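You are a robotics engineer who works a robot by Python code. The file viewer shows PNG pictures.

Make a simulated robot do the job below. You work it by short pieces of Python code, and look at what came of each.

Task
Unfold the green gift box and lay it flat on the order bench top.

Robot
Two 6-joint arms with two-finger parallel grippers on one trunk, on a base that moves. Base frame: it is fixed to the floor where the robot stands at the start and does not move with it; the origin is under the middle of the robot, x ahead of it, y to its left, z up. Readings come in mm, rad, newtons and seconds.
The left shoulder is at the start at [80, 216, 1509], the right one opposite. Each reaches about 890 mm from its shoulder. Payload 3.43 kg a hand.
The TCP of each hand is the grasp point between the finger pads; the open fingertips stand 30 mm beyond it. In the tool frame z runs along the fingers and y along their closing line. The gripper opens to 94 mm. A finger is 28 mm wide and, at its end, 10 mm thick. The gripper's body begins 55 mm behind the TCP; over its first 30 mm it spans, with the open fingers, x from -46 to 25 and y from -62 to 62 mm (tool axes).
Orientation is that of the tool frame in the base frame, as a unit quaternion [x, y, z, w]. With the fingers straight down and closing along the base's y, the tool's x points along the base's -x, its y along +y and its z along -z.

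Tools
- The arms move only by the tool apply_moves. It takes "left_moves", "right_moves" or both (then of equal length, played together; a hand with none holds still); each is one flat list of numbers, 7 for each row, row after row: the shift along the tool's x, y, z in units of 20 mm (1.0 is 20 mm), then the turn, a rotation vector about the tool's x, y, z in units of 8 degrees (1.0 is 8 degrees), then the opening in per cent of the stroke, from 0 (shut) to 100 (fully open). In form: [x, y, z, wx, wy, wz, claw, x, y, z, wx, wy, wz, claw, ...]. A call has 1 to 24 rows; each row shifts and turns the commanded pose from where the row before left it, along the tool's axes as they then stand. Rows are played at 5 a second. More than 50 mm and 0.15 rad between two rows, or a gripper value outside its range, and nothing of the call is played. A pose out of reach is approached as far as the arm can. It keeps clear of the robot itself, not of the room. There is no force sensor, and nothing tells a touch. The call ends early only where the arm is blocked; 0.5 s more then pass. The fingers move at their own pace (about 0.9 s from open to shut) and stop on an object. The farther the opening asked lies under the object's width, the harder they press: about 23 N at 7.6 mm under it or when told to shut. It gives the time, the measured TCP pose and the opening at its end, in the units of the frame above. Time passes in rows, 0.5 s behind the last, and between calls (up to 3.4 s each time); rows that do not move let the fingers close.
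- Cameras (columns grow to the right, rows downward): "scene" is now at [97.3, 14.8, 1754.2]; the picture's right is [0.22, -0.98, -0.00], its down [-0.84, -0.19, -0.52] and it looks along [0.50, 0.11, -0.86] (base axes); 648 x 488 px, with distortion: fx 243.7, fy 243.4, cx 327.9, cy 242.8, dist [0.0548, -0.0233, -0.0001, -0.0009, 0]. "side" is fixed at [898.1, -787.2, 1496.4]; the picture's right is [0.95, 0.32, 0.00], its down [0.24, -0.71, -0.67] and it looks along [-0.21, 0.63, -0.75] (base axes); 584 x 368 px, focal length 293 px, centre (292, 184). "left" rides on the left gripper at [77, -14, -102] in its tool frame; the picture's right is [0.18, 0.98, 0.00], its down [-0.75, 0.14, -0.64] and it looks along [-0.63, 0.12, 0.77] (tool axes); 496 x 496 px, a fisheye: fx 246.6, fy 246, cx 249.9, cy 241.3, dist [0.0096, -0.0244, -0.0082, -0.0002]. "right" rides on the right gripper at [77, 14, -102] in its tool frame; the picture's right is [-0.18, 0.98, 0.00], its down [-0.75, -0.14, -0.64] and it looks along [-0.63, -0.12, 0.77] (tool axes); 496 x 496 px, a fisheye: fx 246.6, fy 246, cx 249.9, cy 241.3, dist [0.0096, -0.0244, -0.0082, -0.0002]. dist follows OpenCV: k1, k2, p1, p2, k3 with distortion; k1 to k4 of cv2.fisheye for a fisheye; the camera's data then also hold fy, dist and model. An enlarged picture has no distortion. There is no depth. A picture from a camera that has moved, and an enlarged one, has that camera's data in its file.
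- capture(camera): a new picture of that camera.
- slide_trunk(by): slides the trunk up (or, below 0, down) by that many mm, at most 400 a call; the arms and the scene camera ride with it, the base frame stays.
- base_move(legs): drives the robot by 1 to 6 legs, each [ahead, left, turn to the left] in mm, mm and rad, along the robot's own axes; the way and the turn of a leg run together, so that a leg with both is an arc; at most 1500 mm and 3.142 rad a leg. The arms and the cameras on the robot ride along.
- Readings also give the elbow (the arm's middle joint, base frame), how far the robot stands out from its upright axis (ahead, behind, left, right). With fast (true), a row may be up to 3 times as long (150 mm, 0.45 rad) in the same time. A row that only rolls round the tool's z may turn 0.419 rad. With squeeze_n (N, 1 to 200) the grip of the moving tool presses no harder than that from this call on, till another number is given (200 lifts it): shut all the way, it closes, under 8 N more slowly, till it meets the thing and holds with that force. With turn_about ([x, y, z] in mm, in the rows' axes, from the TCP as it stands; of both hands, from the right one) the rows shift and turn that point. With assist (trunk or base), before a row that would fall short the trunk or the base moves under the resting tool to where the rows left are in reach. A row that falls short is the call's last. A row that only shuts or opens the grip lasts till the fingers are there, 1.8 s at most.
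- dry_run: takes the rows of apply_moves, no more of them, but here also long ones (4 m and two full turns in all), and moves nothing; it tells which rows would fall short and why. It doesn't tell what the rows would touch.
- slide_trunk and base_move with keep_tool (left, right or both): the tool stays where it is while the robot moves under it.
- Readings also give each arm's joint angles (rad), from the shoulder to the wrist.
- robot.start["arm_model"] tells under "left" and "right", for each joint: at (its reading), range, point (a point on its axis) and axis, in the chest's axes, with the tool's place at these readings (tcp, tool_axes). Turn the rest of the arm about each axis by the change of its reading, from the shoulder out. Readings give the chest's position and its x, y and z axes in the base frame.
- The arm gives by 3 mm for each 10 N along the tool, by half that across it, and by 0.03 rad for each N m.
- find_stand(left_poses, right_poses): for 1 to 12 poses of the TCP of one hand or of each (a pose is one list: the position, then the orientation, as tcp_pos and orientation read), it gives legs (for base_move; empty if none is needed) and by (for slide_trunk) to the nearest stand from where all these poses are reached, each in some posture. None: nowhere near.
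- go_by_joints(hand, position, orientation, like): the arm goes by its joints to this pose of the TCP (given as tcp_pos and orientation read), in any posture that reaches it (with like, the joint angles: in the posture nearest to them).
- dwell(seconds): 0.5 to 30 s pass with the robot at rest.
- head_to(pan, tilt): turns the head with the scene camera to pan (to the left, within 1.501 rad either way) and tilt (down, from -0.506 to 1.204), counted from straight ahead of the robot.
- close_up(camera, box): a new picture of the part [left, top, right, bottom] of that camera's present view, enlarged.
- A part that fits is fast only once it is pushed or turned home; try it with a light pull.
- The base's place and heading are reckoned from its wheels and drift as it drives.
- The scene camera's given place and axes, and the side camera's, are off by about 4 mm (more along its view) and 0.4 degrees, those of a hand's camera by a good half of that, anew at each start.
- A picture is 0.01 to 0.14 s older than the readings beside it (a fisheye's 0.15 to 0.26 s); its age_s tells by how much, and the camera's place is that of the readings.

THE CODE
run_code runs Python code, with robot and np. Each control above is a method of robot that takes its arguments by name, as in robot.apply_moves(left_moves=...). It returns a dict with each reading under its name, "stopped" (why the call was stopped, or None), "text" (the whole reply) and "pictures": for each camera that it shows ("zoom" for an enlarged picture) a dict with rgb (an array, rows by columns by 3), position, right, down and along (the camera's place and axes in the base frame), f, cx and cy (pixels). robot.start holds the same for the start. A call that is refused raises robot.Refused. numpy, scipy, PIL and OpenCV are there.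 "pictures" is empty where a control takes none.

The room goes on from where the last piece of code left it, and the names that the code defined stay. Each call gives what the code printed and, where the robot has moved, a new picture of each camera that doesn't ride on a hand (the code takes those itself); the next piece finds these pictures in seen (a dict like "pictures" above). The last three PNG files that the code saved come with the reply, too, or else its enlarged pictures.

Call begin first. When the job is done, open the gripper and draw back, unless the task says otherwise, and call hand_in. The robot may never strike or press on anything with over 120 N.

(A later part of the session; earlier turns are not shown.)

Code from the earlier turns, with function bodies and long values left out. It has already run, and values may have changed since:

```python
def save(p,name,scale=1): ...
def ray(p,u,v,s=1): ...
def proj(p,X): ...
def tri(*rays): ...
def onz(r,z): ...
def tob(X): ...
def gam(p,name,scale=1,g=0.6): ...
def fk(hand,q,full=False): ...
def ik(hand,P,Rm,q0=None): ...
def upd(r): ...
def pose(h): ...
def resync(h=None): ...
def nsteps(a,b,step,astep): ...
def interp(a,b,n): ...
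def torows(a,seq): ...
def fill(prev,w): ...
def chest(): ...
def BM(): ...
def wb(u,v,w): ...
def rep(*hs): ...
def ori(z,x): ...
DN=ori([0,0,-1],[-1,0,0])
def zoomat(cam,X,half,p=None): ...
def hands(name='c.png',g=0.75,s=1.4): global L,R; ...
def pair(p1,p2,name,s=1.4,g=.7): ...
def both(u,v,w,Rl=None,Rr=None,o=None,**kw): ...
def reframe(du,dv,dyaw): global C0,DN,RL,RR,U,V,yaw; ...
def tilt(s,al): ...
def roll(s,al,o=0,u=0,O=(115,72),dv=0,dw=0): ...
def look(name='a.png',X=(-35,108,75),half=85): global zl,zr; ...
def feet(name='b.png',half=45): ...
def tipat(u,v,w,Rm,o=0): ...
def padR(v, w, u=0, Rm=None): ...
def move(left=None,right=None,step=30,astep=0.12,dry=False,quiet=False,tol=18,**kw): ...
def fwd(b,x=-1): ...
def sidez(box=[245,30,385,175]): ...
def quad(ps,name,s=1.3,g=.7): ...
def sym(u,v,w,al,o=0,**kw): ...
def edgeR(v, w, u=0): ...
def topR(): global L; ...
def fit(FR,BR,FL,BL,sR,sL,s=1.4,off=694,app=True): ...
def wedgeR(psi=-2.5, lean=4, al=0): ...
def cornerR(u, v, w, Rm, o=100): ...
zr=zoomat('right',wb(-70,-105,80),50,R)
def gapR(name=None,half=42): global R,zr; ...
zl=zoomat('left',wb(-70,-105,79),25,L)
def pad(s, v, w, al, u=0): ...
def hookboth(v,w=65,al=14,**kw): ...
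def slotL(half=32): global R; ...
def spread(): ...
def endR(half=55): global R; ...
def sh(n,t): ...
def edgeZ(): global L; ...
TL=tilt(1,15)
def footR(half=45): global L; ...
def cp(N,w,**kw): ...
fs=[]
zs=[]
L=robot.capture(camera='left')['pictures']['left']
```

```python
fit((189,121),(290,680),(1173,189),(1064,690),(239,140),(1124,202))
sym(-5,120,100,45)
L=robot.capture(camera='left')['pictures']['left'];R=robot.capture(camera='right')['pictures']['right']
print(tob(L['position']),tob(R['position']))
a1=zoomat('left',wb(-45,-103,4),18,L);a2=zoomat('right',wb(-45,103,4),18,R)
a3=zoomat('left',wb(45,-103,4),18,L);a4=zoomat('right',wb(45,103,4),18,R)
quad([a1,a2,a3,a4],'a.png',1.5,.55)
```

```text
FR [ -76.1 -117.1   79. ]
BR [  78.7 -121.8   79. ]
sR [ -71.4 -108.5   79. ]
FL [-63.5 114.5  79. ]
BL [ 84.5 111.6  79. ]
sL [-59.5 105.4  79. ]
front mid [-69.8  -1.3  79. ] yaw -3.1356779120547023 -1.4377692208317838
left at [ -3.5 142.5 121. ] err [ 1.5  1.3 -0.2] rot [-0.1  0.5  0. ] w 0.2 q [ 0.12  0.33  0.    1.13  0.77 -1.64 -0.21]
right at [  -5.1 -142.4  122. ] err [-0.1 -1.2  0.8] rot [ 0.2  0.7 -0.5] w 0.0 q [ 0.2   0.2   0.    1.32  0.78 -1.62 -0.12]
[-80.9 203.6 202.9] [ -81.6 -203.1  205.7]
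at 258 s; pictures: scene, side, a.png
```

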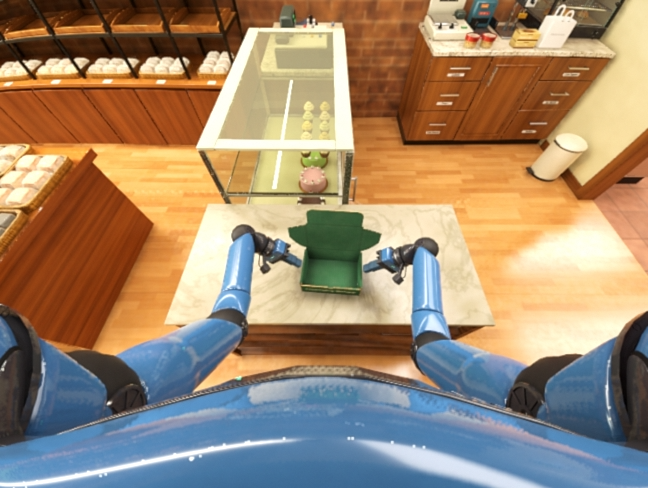

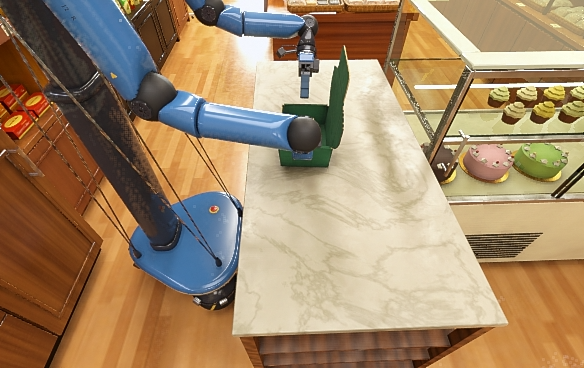

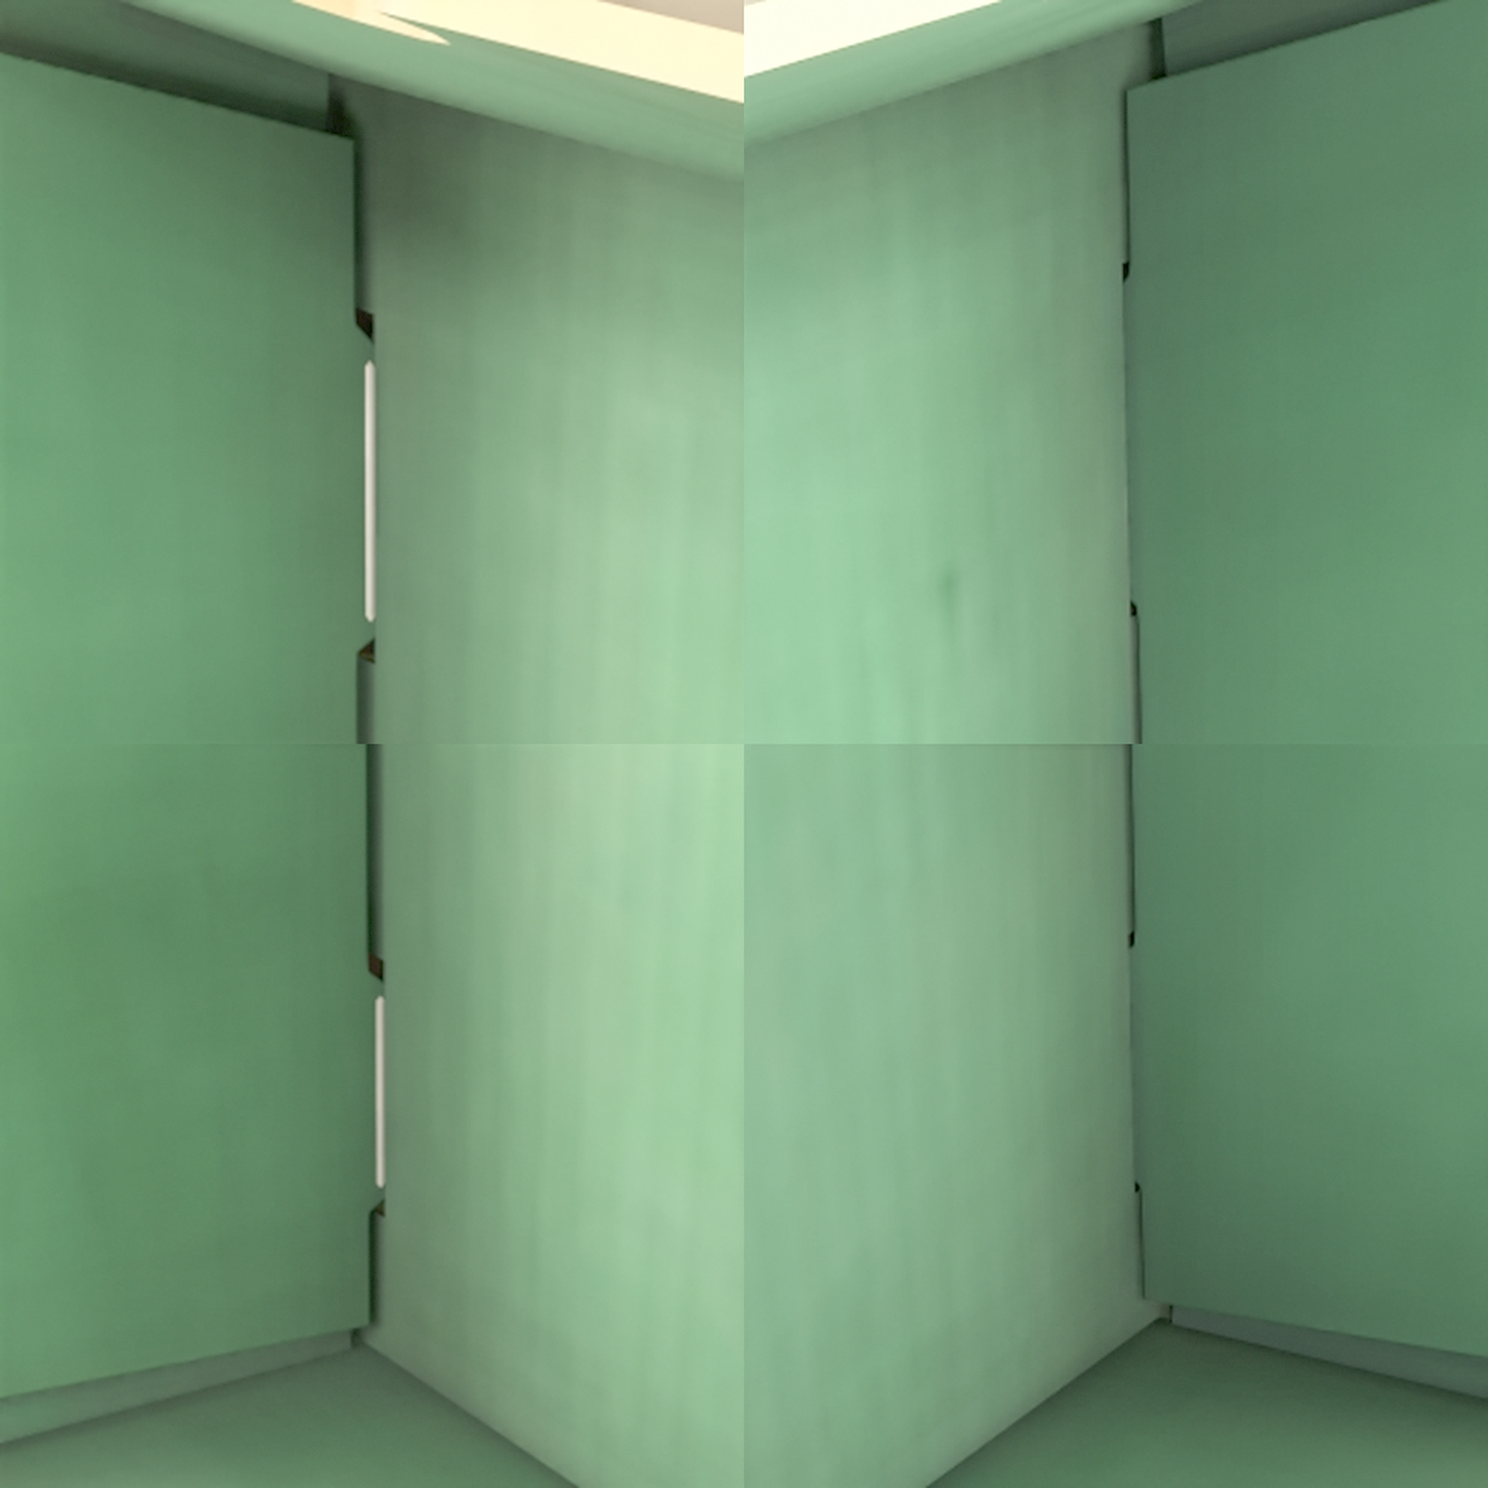

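```python
def setup_shear(s):
    # s=-1: right wall (inner tip = left hand), s=+1: left wall
    global To,Ti,HO,HI,SS
    SS=s;To=tilt(s,70);Ti=tilt(-s,25);HO='left' if s>0 else 'right';HI='right' if s>0 else 'left'
    move(**{HO:[tipat(-5,s*165,105,tilt(s,45)),tipat(0,s*150,90,To),tipat(0,s*122,79,To)]})
    move(**{HI:[tipat(-10,-s*60,110,tilt(-s,15)),tipat(0,s*60,105,Ti),tipat(0,s*88,59,Ti)]})
    move(**{HI:[tipat(0,s*95,59,Ti)],HO:[tipat(0,s*118,77.5,To)]},step=2)
def sh(n,t,v0=0):
    s=SS
    move(**{HI:[tipat(0,s*(97.5+v0+n),59+t,Ti)],HO:[tipat(0,s*(115+v0-n),77.5-t,To)]},step=1.5,tol=30)
    return tob(pose(HI)[0])[2],tob(pose(HO)[0])[2]
def footI(half=50):
    p=robot.capture(camera=HI)['pictures'][HI]
    return zoomat(HI,wb(-50,SS*105,30),half,p)
setup_shear(-1)
hands()
fs=[footI()]
sh(3,0,1);sh(9,3,1);w0=sh(16,6,1);fs.append(footI())
for t in (8,10):
    w1=sh(16,t,1);fs.append(footI())
quad(fs,'a.png',1.4,.6);hands()
```

```text
right at [   0.2 -149.2   89.2] err [ 0.2  1.  -0.1] rot [0.2 0.4 0. ] w 0.0 q [ 0.33  0.44  0.    0.6   1.15 -1.6  -0.58]
left at [  1.9 -73.7  86.6] err [1.9 1.6 0.4] rot [ 0.1  0.2 -0.2] w 0.2 q [-0.46  0.44  0.    0.99  0.42 -1.28  0.28]
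left at [  0.9 -83.   86.2] err [ 0.9 -0.7  0. ] rot [ 0.   0.  -0.2] w 0.2 q [-0.47  0.44  0.    0.97  0.42 -1.27  0.3 ]
right at [  -0.3 -145.9   87.5] err [-0.3  0.3 -0.3] rot [-0.1  0.3 -0. ] w 0.0 q [ 0.32  0.43  0.    0.59  1.15 -1.59 -0.58]
left at [  0.2 -85.5  86.9] err [0.2 3.3 0.7] rot [0.4 0.2 0. ] w 0.2 q [-0.48  0.45  0.    0.96  0.41 -1.26  0.31]
right at [   0.3 -145.3   87.6] err [ 0.3 -4.1 -0.2] rot [-0.1  0.4  0. ] w 0.0 q [ 0.31  0.43  0.    0.6   1.15 -1.58 -0.58]
left at [  1.  -88.2  86.2] err [ 1.   6.6 -3. ] rot [1.4 0.2 0.3] w 0.2 q [-0.49  0.46  0.    0.96  0.4  -1.27  0.32]
right at [  -1.3 -142.6   87.8] err [-1.3 -7.4  3. ] rot [0.  0.2 0.1] w 0.0 q [ 0.31  0.44  0.    0.58  1.15 -1.58 -0.59]
left at [  0.9 -89.4  88.3] err [ 0.9 12.4 -3.9] rot [2.3 0.1 0.4] w 0.2 q [-0.5   0.46  0.    0.96  0.38 -1.27  0.35]
right at [  -0.9 -144.2   87.4] err [ -0.9 -16.    5.6] rot [0.3 0.2 0.2] w 0.0 q [ 0.31  0.45  0.    0.56  1.16 -1.58 -0.6 ]
left at [  1.1 -89.4  88.6] err [ 1.1 12.4 -5.6] rot [2.7 0.  0.5] w 0.2 q [-0.5   0.46  0.    0.96  0.37 -1.28  0.35]
right at [  -0.7 -144.1   87.3] err [ -0.7 -15.9   7.5] rot [0.6 0.2 0.2] w 0.0 q [ 0.31  0.46  0.    0.54  1.16 -1.58 -0.61]
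left at [  2.2 -88.1  88.8] err [ 2.2 13.7 -7.4] rot [ 2.7 -0.   0.7] w 0.2 q [-0.5   0.46  0.    0.96  0.37 -1.28  0.35]
right at [   1.3 -143.    87.1] err [  1.3 -14.8   9.3] rot [0.9 0.1 0.3] w 0.0 q [ 0.31  0.47  0.    0.51  1.16 -1.57 -0.63]
at 269 s; pictures: scene, side, a.png, c.png
```

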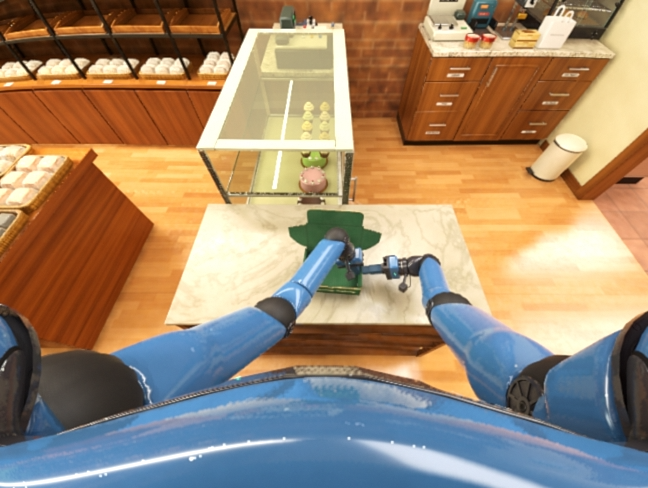

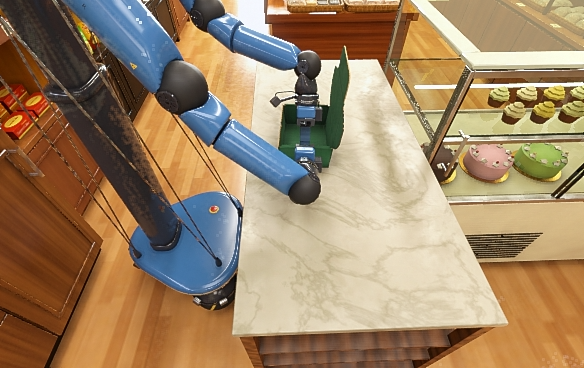

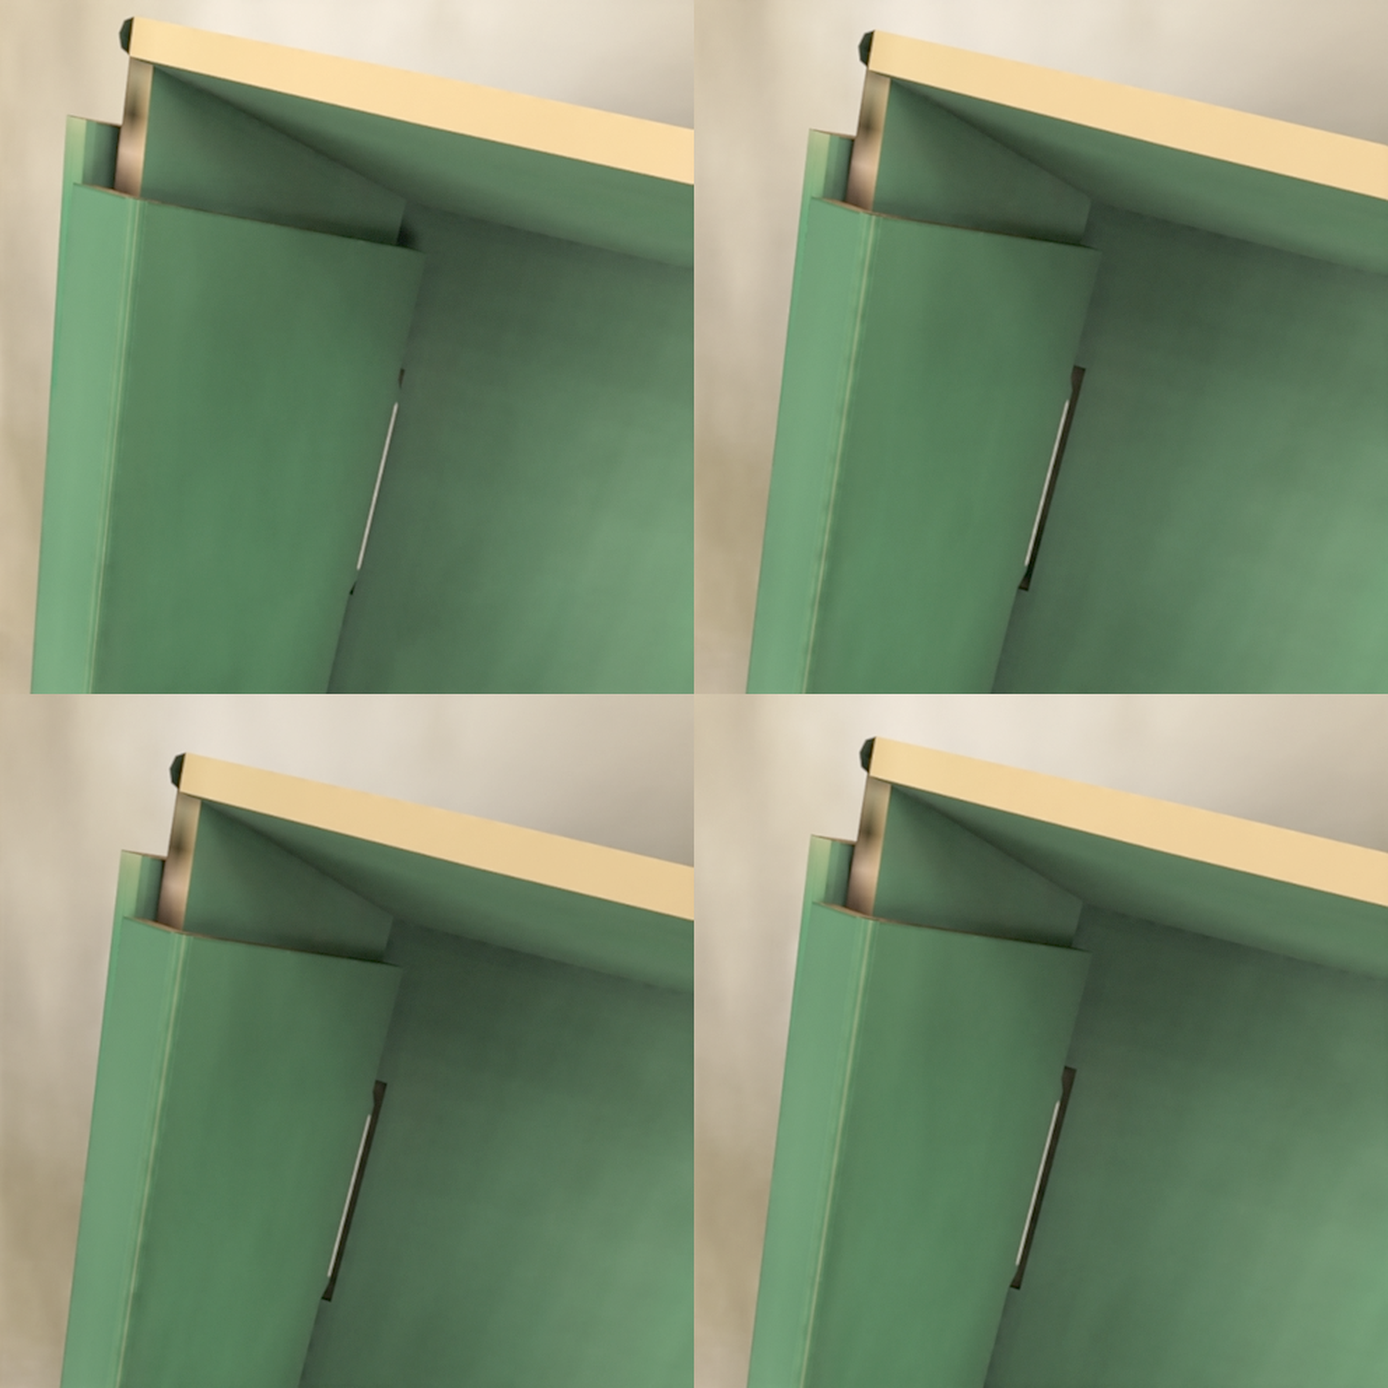

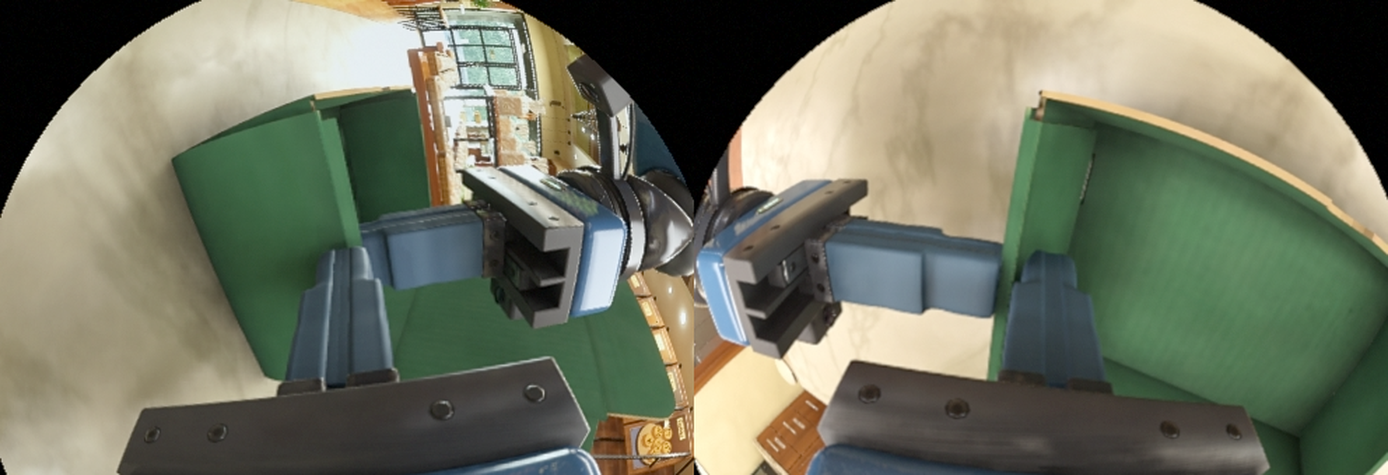

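```python
fs=[]
for t in (11.5,13,14.5,16):
    w1=sh(16.5,t,1);fs.append(footI())
    if w1[0]>93 or w1[1]<83: break
while len(fs)<4: fs.append(endR(60))
quad(fs,'a.png',1.4,.6);hands()
```

```text
left at [  0.3 -87.4  89.7] err [ 0.3 14.9 -8. ] rot [3.1 0.  0.7] w 0.2 q [-0.5   0.46  0.    0.97  0.36 -1.28  0.36]
right at [   1.7 -141.8   85.8] err [  1.7 -14.2   9.5] rot [1.2 0.1 0.5] w 0.0 q [ 0.31  0.48  0.    0.49  1.16 -1.57 -0.64]
left at [  0.1 -87.3  89.8] err [ 0.1 15.  -9.4] rot [3.1 0.  0.6] w 0.2 q [-0.5   0.46  0.    0.97  0.36 -1.28  0.36]
right at [   1.5 -141.7   85.6] err [  1.5 -14.   10.8] rot [1.3 0.  0.5] w 0.0 q [ 0.31  0.49  0.    0.46  1.17 -1.57 -0.66]
left at [ -0.1 -87.2  90. ] err [ -0.1  15.1 -10.7] rot [3.2 0.1 0.5] w 0.2 q [-0.5   0.46  0.    0.98  0.36 -1.29  0.36]
right at [   1.4 -143.1   83.8] err [  1.4 -15.4  10.5] rot [1.4 0.3 0.4] w 0.0 q [ 0.31  0.51  0.    0.41  1.17 -1.56 -0.68]
left at [ -1.6 -87.6  89.4] err [ -1.6  14.7 -12.8] rot [3.5 0.2 0.6] w 0.2 q [-0.5   0.46  0.    0.98  0.35 -1.29  0.36]
right at [   1.2 -142.    82. ] err [  1.2 -14.3  10.2] rot [1.4 0.3 0.7] w 0.0 q [ 0.31  0.53  0.    0.37  1.17 -1.55 -0.71]
at 271 s; pictures: scene, side, a.png, c.png
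```

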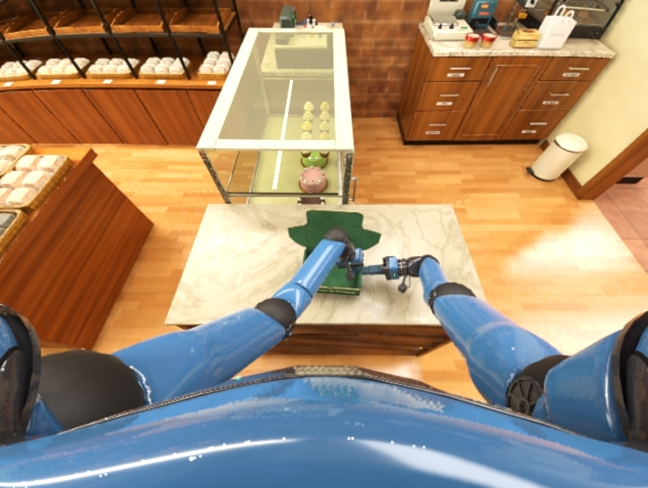

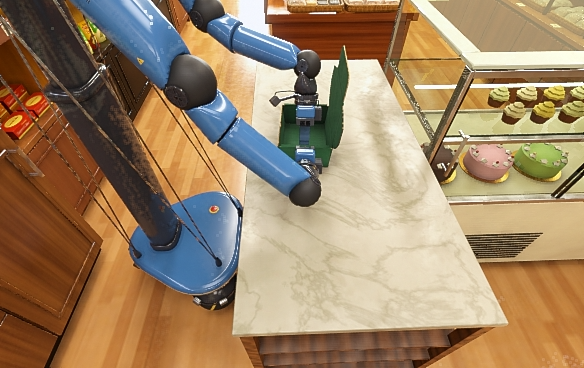

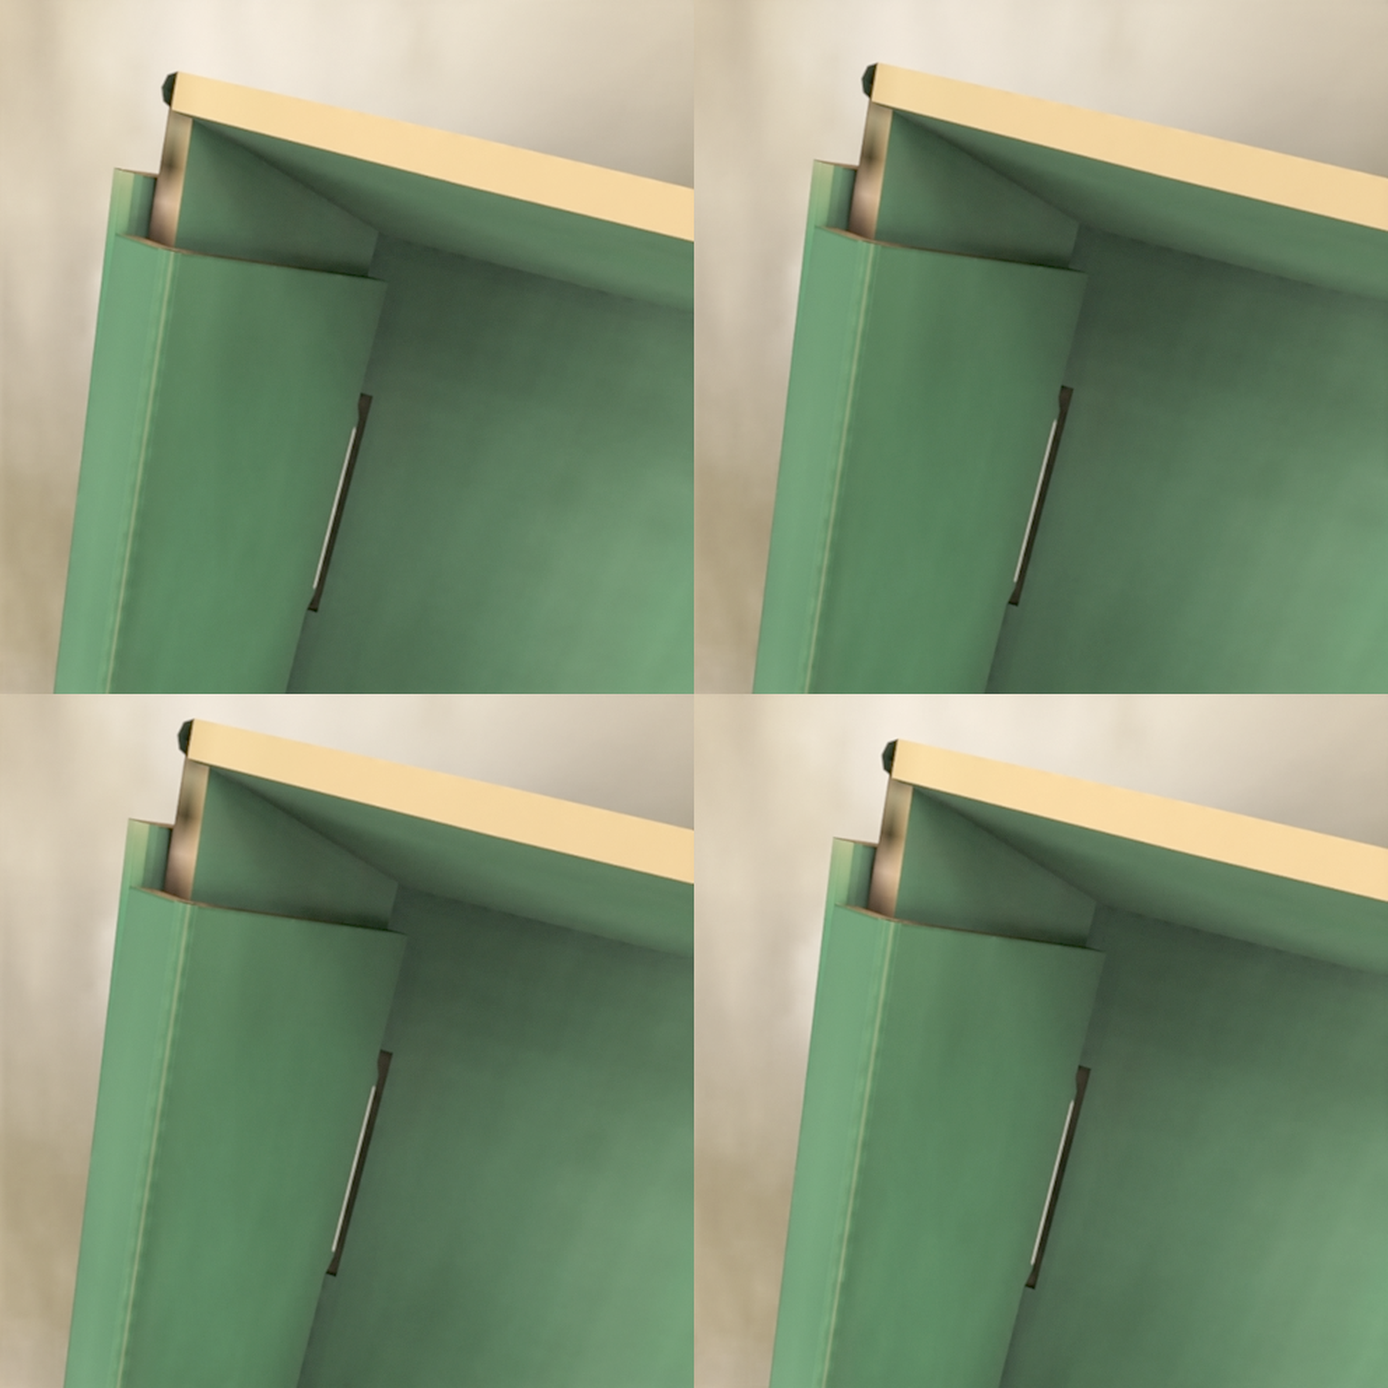

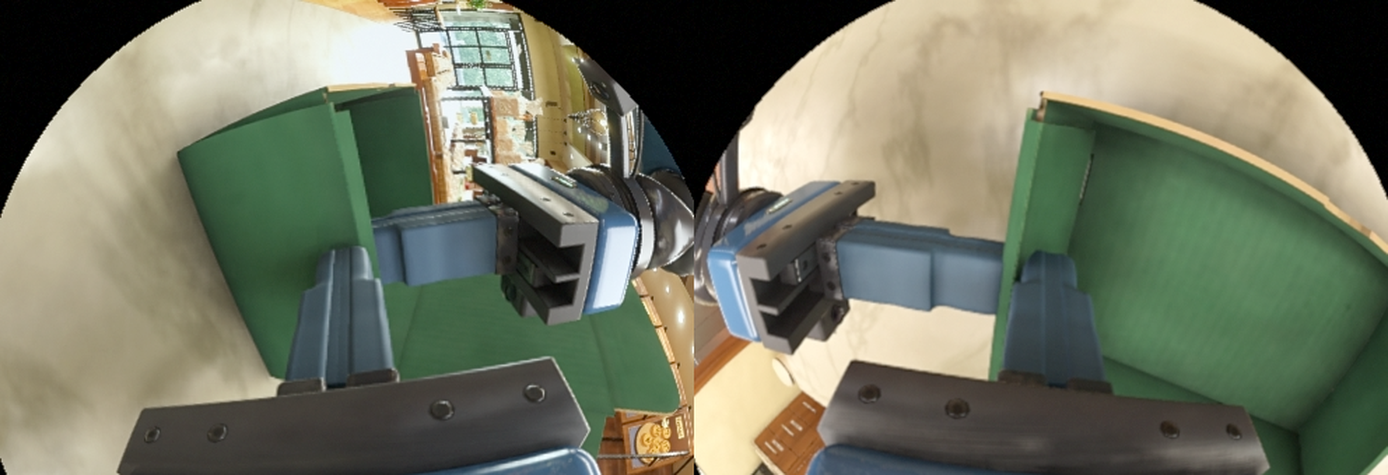

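```python
move(left=[tipat(0,-106,66,Ti)],right=[tipat(0,-108,68,To)],step=1.5,tol=30)
move(left=[tipat(0,-99,62,Ti)],right=[tipat(0,-116,71,To)],step=1.5,tol=30)
move(left=[tipat(0,-88,62,Ti)],right=[tipat(0,-126,73,To)],step=3)
def lowview():
    sym(-5,120,100,45)
    global L,R
    L=robot.capture(camera='left')['pictures']['left'];R=robot.capture(camera='right')['pictures']['right']
    a1=zoomat('left',wb(-45,-103,4),18,L);a2=zoomat('right',wb(-45,103,4),18,R)
    pair(a1,a2,'a.png',1.5,.55)
move(left=[tipat(0,-60,105,Ti),tipat(-5,60,110,tilt(1,35))],right=[tipat(0,-140,90,To),tipat(-5,-135,105,tilt(-1,50))])
lowview()
```

```text
left at [  0.1 -86.9  89.3] err [ 0.1  6.4 -3.9] rot [ 1.6  0.3 -0.1] w 0.2 q [-0.49  0.45  0.    0.98  0.39 -1.29  0.33]
right at [   2.1 -144.1   82.7] err [ 2.1 -7.9  4.4] rot [0.3 0.3 0.1] w 0.0 q [ 0.31  0.48  0.    0.49  1.16 -1.56 -0.64]
left at [  1.5 -85.7  89.1] err [ 1.5  0.7 -0.1] rot [ 0.5  0.4 -0. ] w 0.2 q [-0.48  0.45  0.    0.97  0.41 -1.28  0.31]
right at [   1.6 -144.8   83.6] err [ 1.6 -0.6  2.3] rot [ 0.1  0.2 -0.1] w 0.0 q [ 0.32  0.47  0.    0.5   1.15 -1.56 -0.64]
left at [  0.1 -75.2  88.5] err [ 0.1  0.1 -0.7] rot [ 0.1  0.2 -0.1] w 0.2 q [-0.46  0.43  0.    1.    0.42 -1.29  0.29]
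right at [-1.000e-01 -1.554e+02  8.410e+01] err [-0.1 -1.2  0.8] rot [-0.   0.4 -0.1] w 0.0 q [ 0.34  0.48  0.    0.5   1.14 -1.58 -0.64]
left at [ -4.7  76.7 134.7] err [ 0.3 -0.5  0.1] rot [-0.1  0.1 -0. ] w 0.2 q [-0.08  0.28  0.    1.33  0.61 -1.6   0.02]
right at [  -4.7 -158.5  123.9] err [ 0.3 -0.6 -0.4] rot [ 0.3  0.2 -0.4] w 0.0 q [ 0.27  0.22  0.    1.26  0.86 -1.66 -0.19]
left at [ -5.5 140.5 122.8] err [-0.5 -0.7  1.6] rot [-0.1  0.1 -0.1] w 0.2 q [ 0.12  0.32  0.    1.14  0.77 -1.64 -0.21]
right at [  -5.  -141.4  120.6] err [-0.  -0.2 -0.6] rot [ 0.3  0.3 -0.5] w 0.0 q [ 0.2   0.2   0.    1.31  0.78 -1.62 -0.12]
at 279 s; pictures: scene, side, a.png
```

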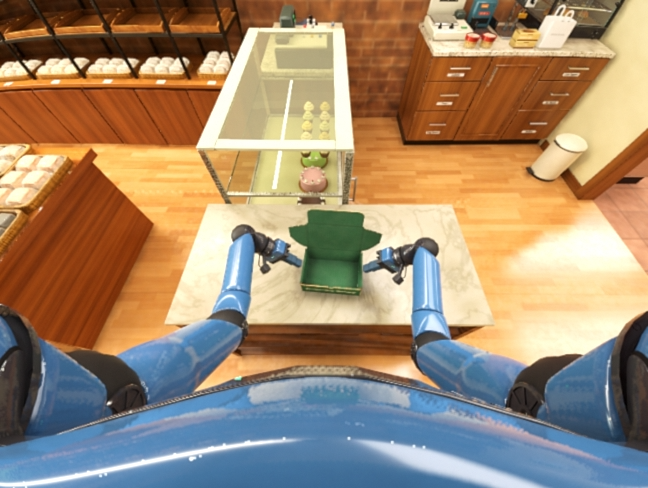

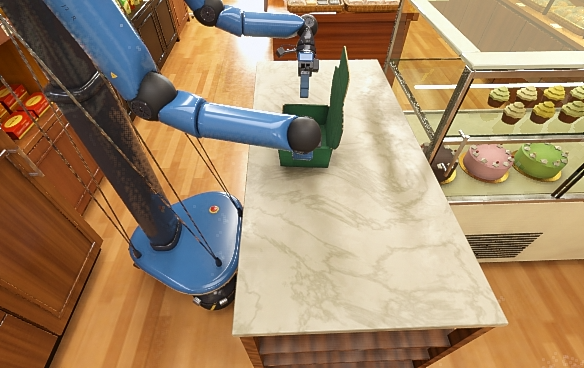

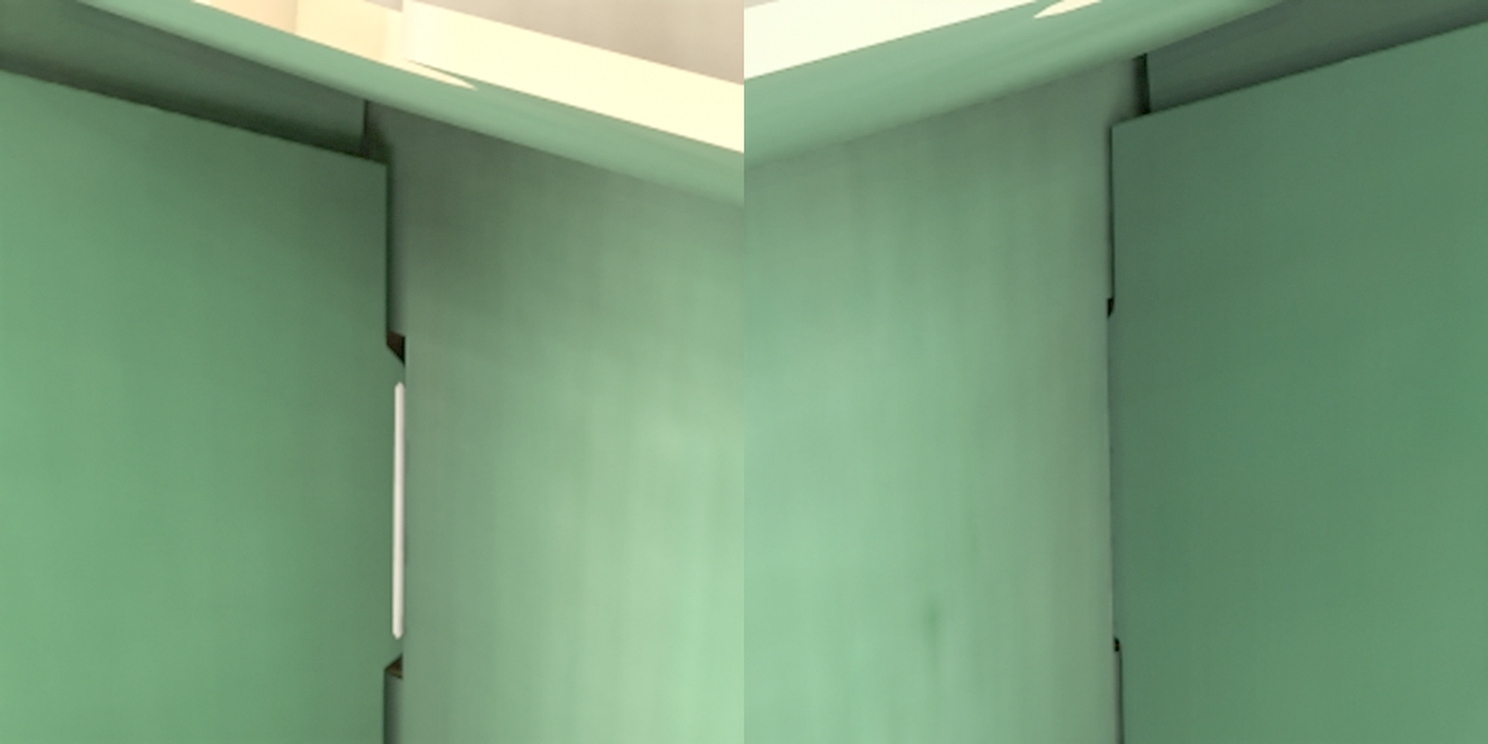

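```python
move(left=[(wb(-15,115,135),DN,50)],right=[(wb(-15,-115,135),DN,50)])
look(X=(-10,100,70),half=95)
```

```text
left at [-13.9 115.6 134.4] err [ 1.1  0.6 -0.6] rot [-0.1  0.4  0.4] w 46.7 q [-0.25  0.27  0.    1.45  0.   -1.73  0.18]
right at [ -13.7 -115.   135.6] err [ 1.3 -0.   0.6] rot [ 0.   0.1 -0.4] w 46.8 q [-0.2   0.2   0.    1.55  0.   -1.75  0.29]
at 281 s; pictures: scene, side, c.png, a.png
```

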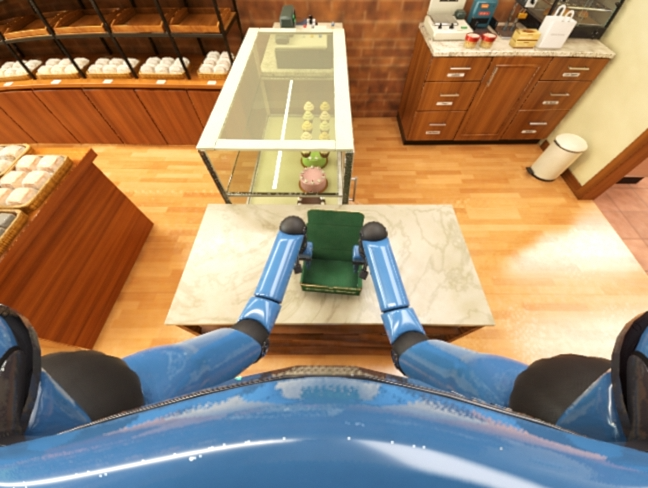

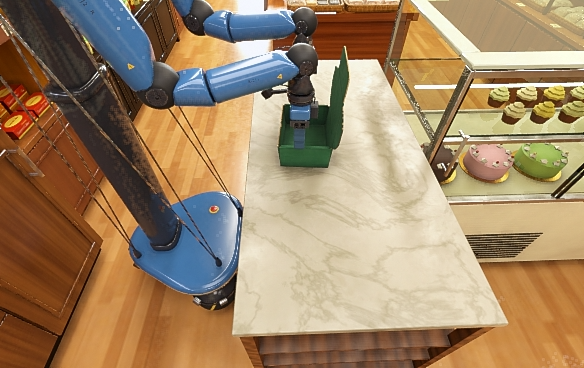

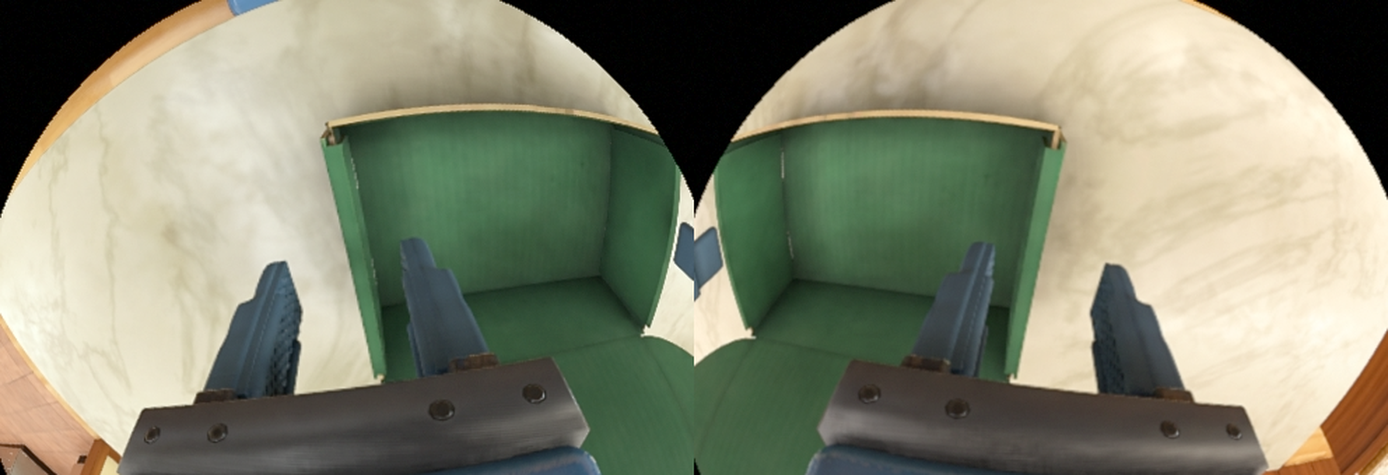

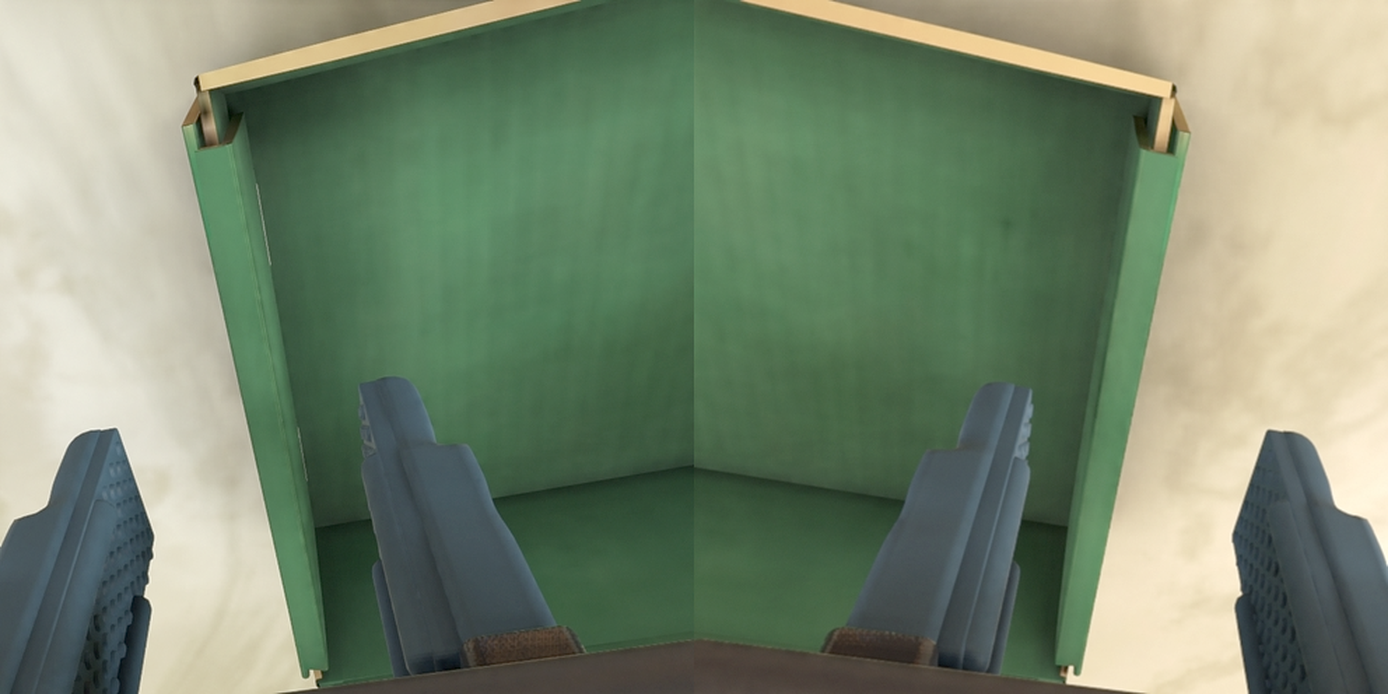

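```python
import inspect
rep()
```

```text
left at [-13.9 115.6 134.4] err [ 1.1  0.6 -0.6] rot [-0.1  0.4  0.4] w 46.7 q [-0.25  0.27  0.    1.45  0.   -1.73  0.18]
right at [ -13.7 -115.   135.6] err [ 1.3 -0.   0.6] rot [ 0.   0.1 -0.4] w 46.8 q [-0.2   0.2   0.    1.55  0.   -1.75  0.29]
at 281 s; pictures: none, as the robot has not moved
```

```python
look('a.png',X=(-10,100,70),half=95)
save(sidez(),'b.png') if False else None
z=sidez(); gam(z,'b.png',1.5,0.8)
```

```text
at 281 s; pictures: c.png, a.png, b.png
```

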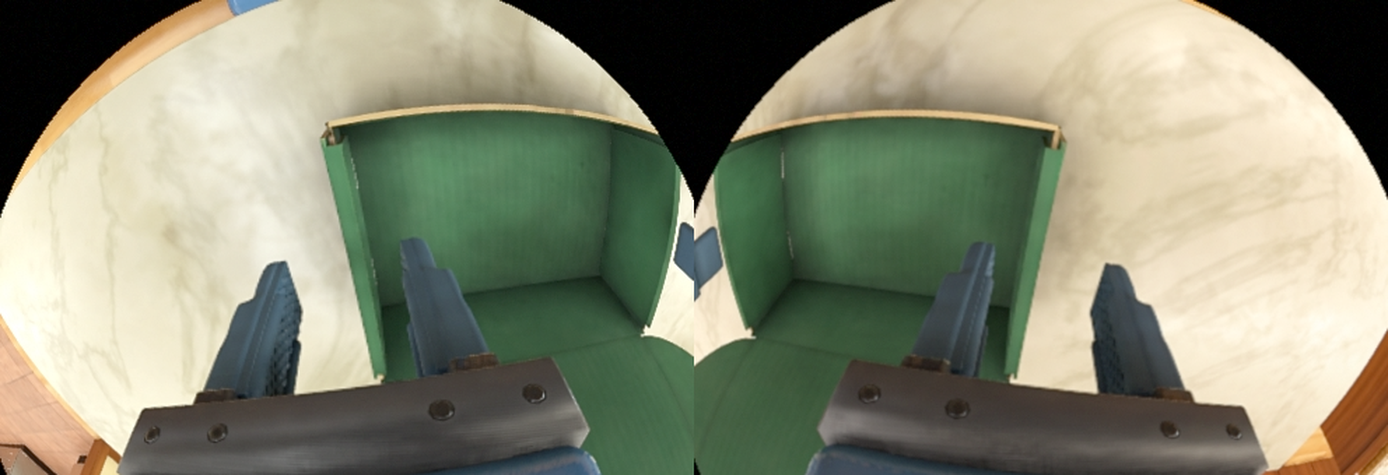

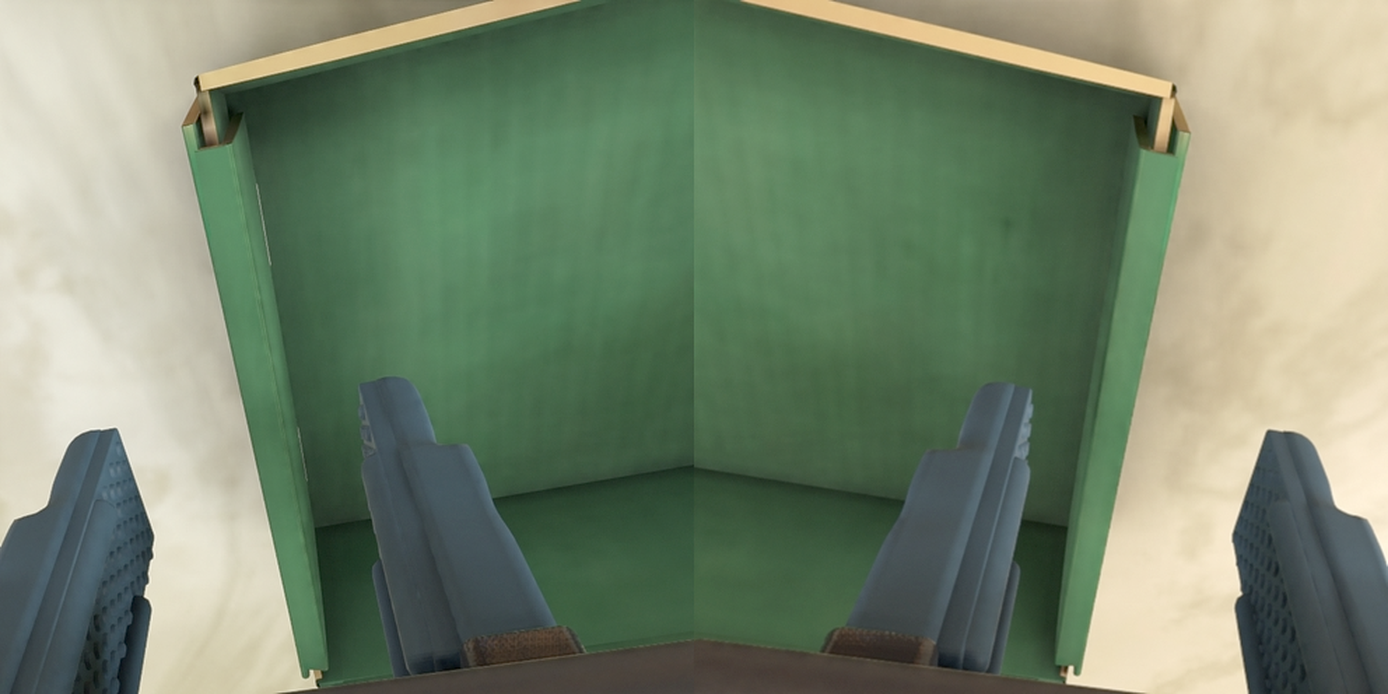

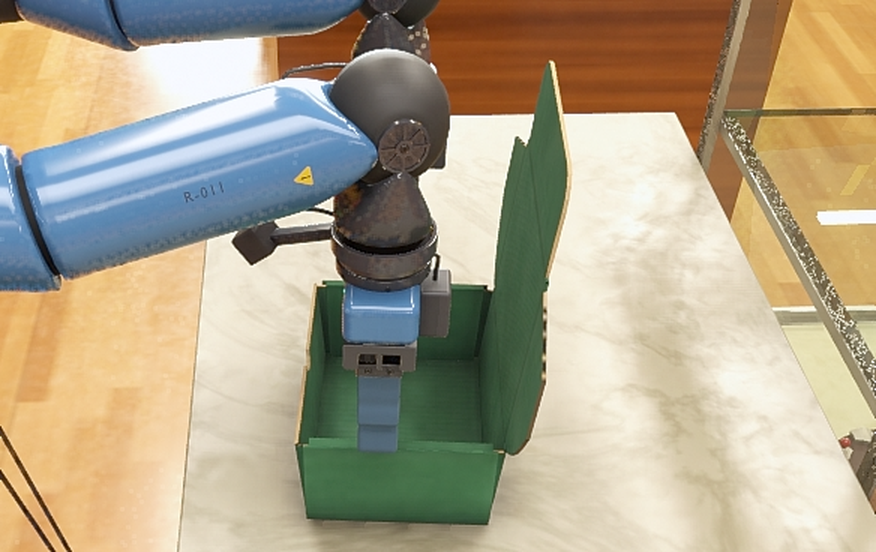

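```python
fit((182,126),(303,679),(1191,133),(1082,678),(232,143),(1140,149))
lowview()
```

```text
FR [ -75.2 -117.7   79. ]
BR [  78.5 -117.3   79. ]
sR [ -70.7 -109.1   79. ]
FL [-73.3 115.9  79. ]
BL [ 78.3 117.1  79. ]
sL [-68.9 107.   79. ]
front mid [-74.25  -0.9   79.  ] yaw -0.47330219503351734 0.3002699245107523
left at [ -2.9 142.1 120.6] err [ 2.1  0.9 -0.6] rot [0.  0.2 0.2] w 0.0 q [ 0.12  0.33  0.    1.13  0.77 -1.63 -0.21]
right at [  -3.8 -142.4  121.8] err [ 1.2 -1.2  0.6] rot [ 0.2  0.2 -0.2] w 0.3 q [ 0.21  0.2   0.    1.32  0.78 -1.62 -0.12]
at 282 s; pictures: scene, side, a.png
```

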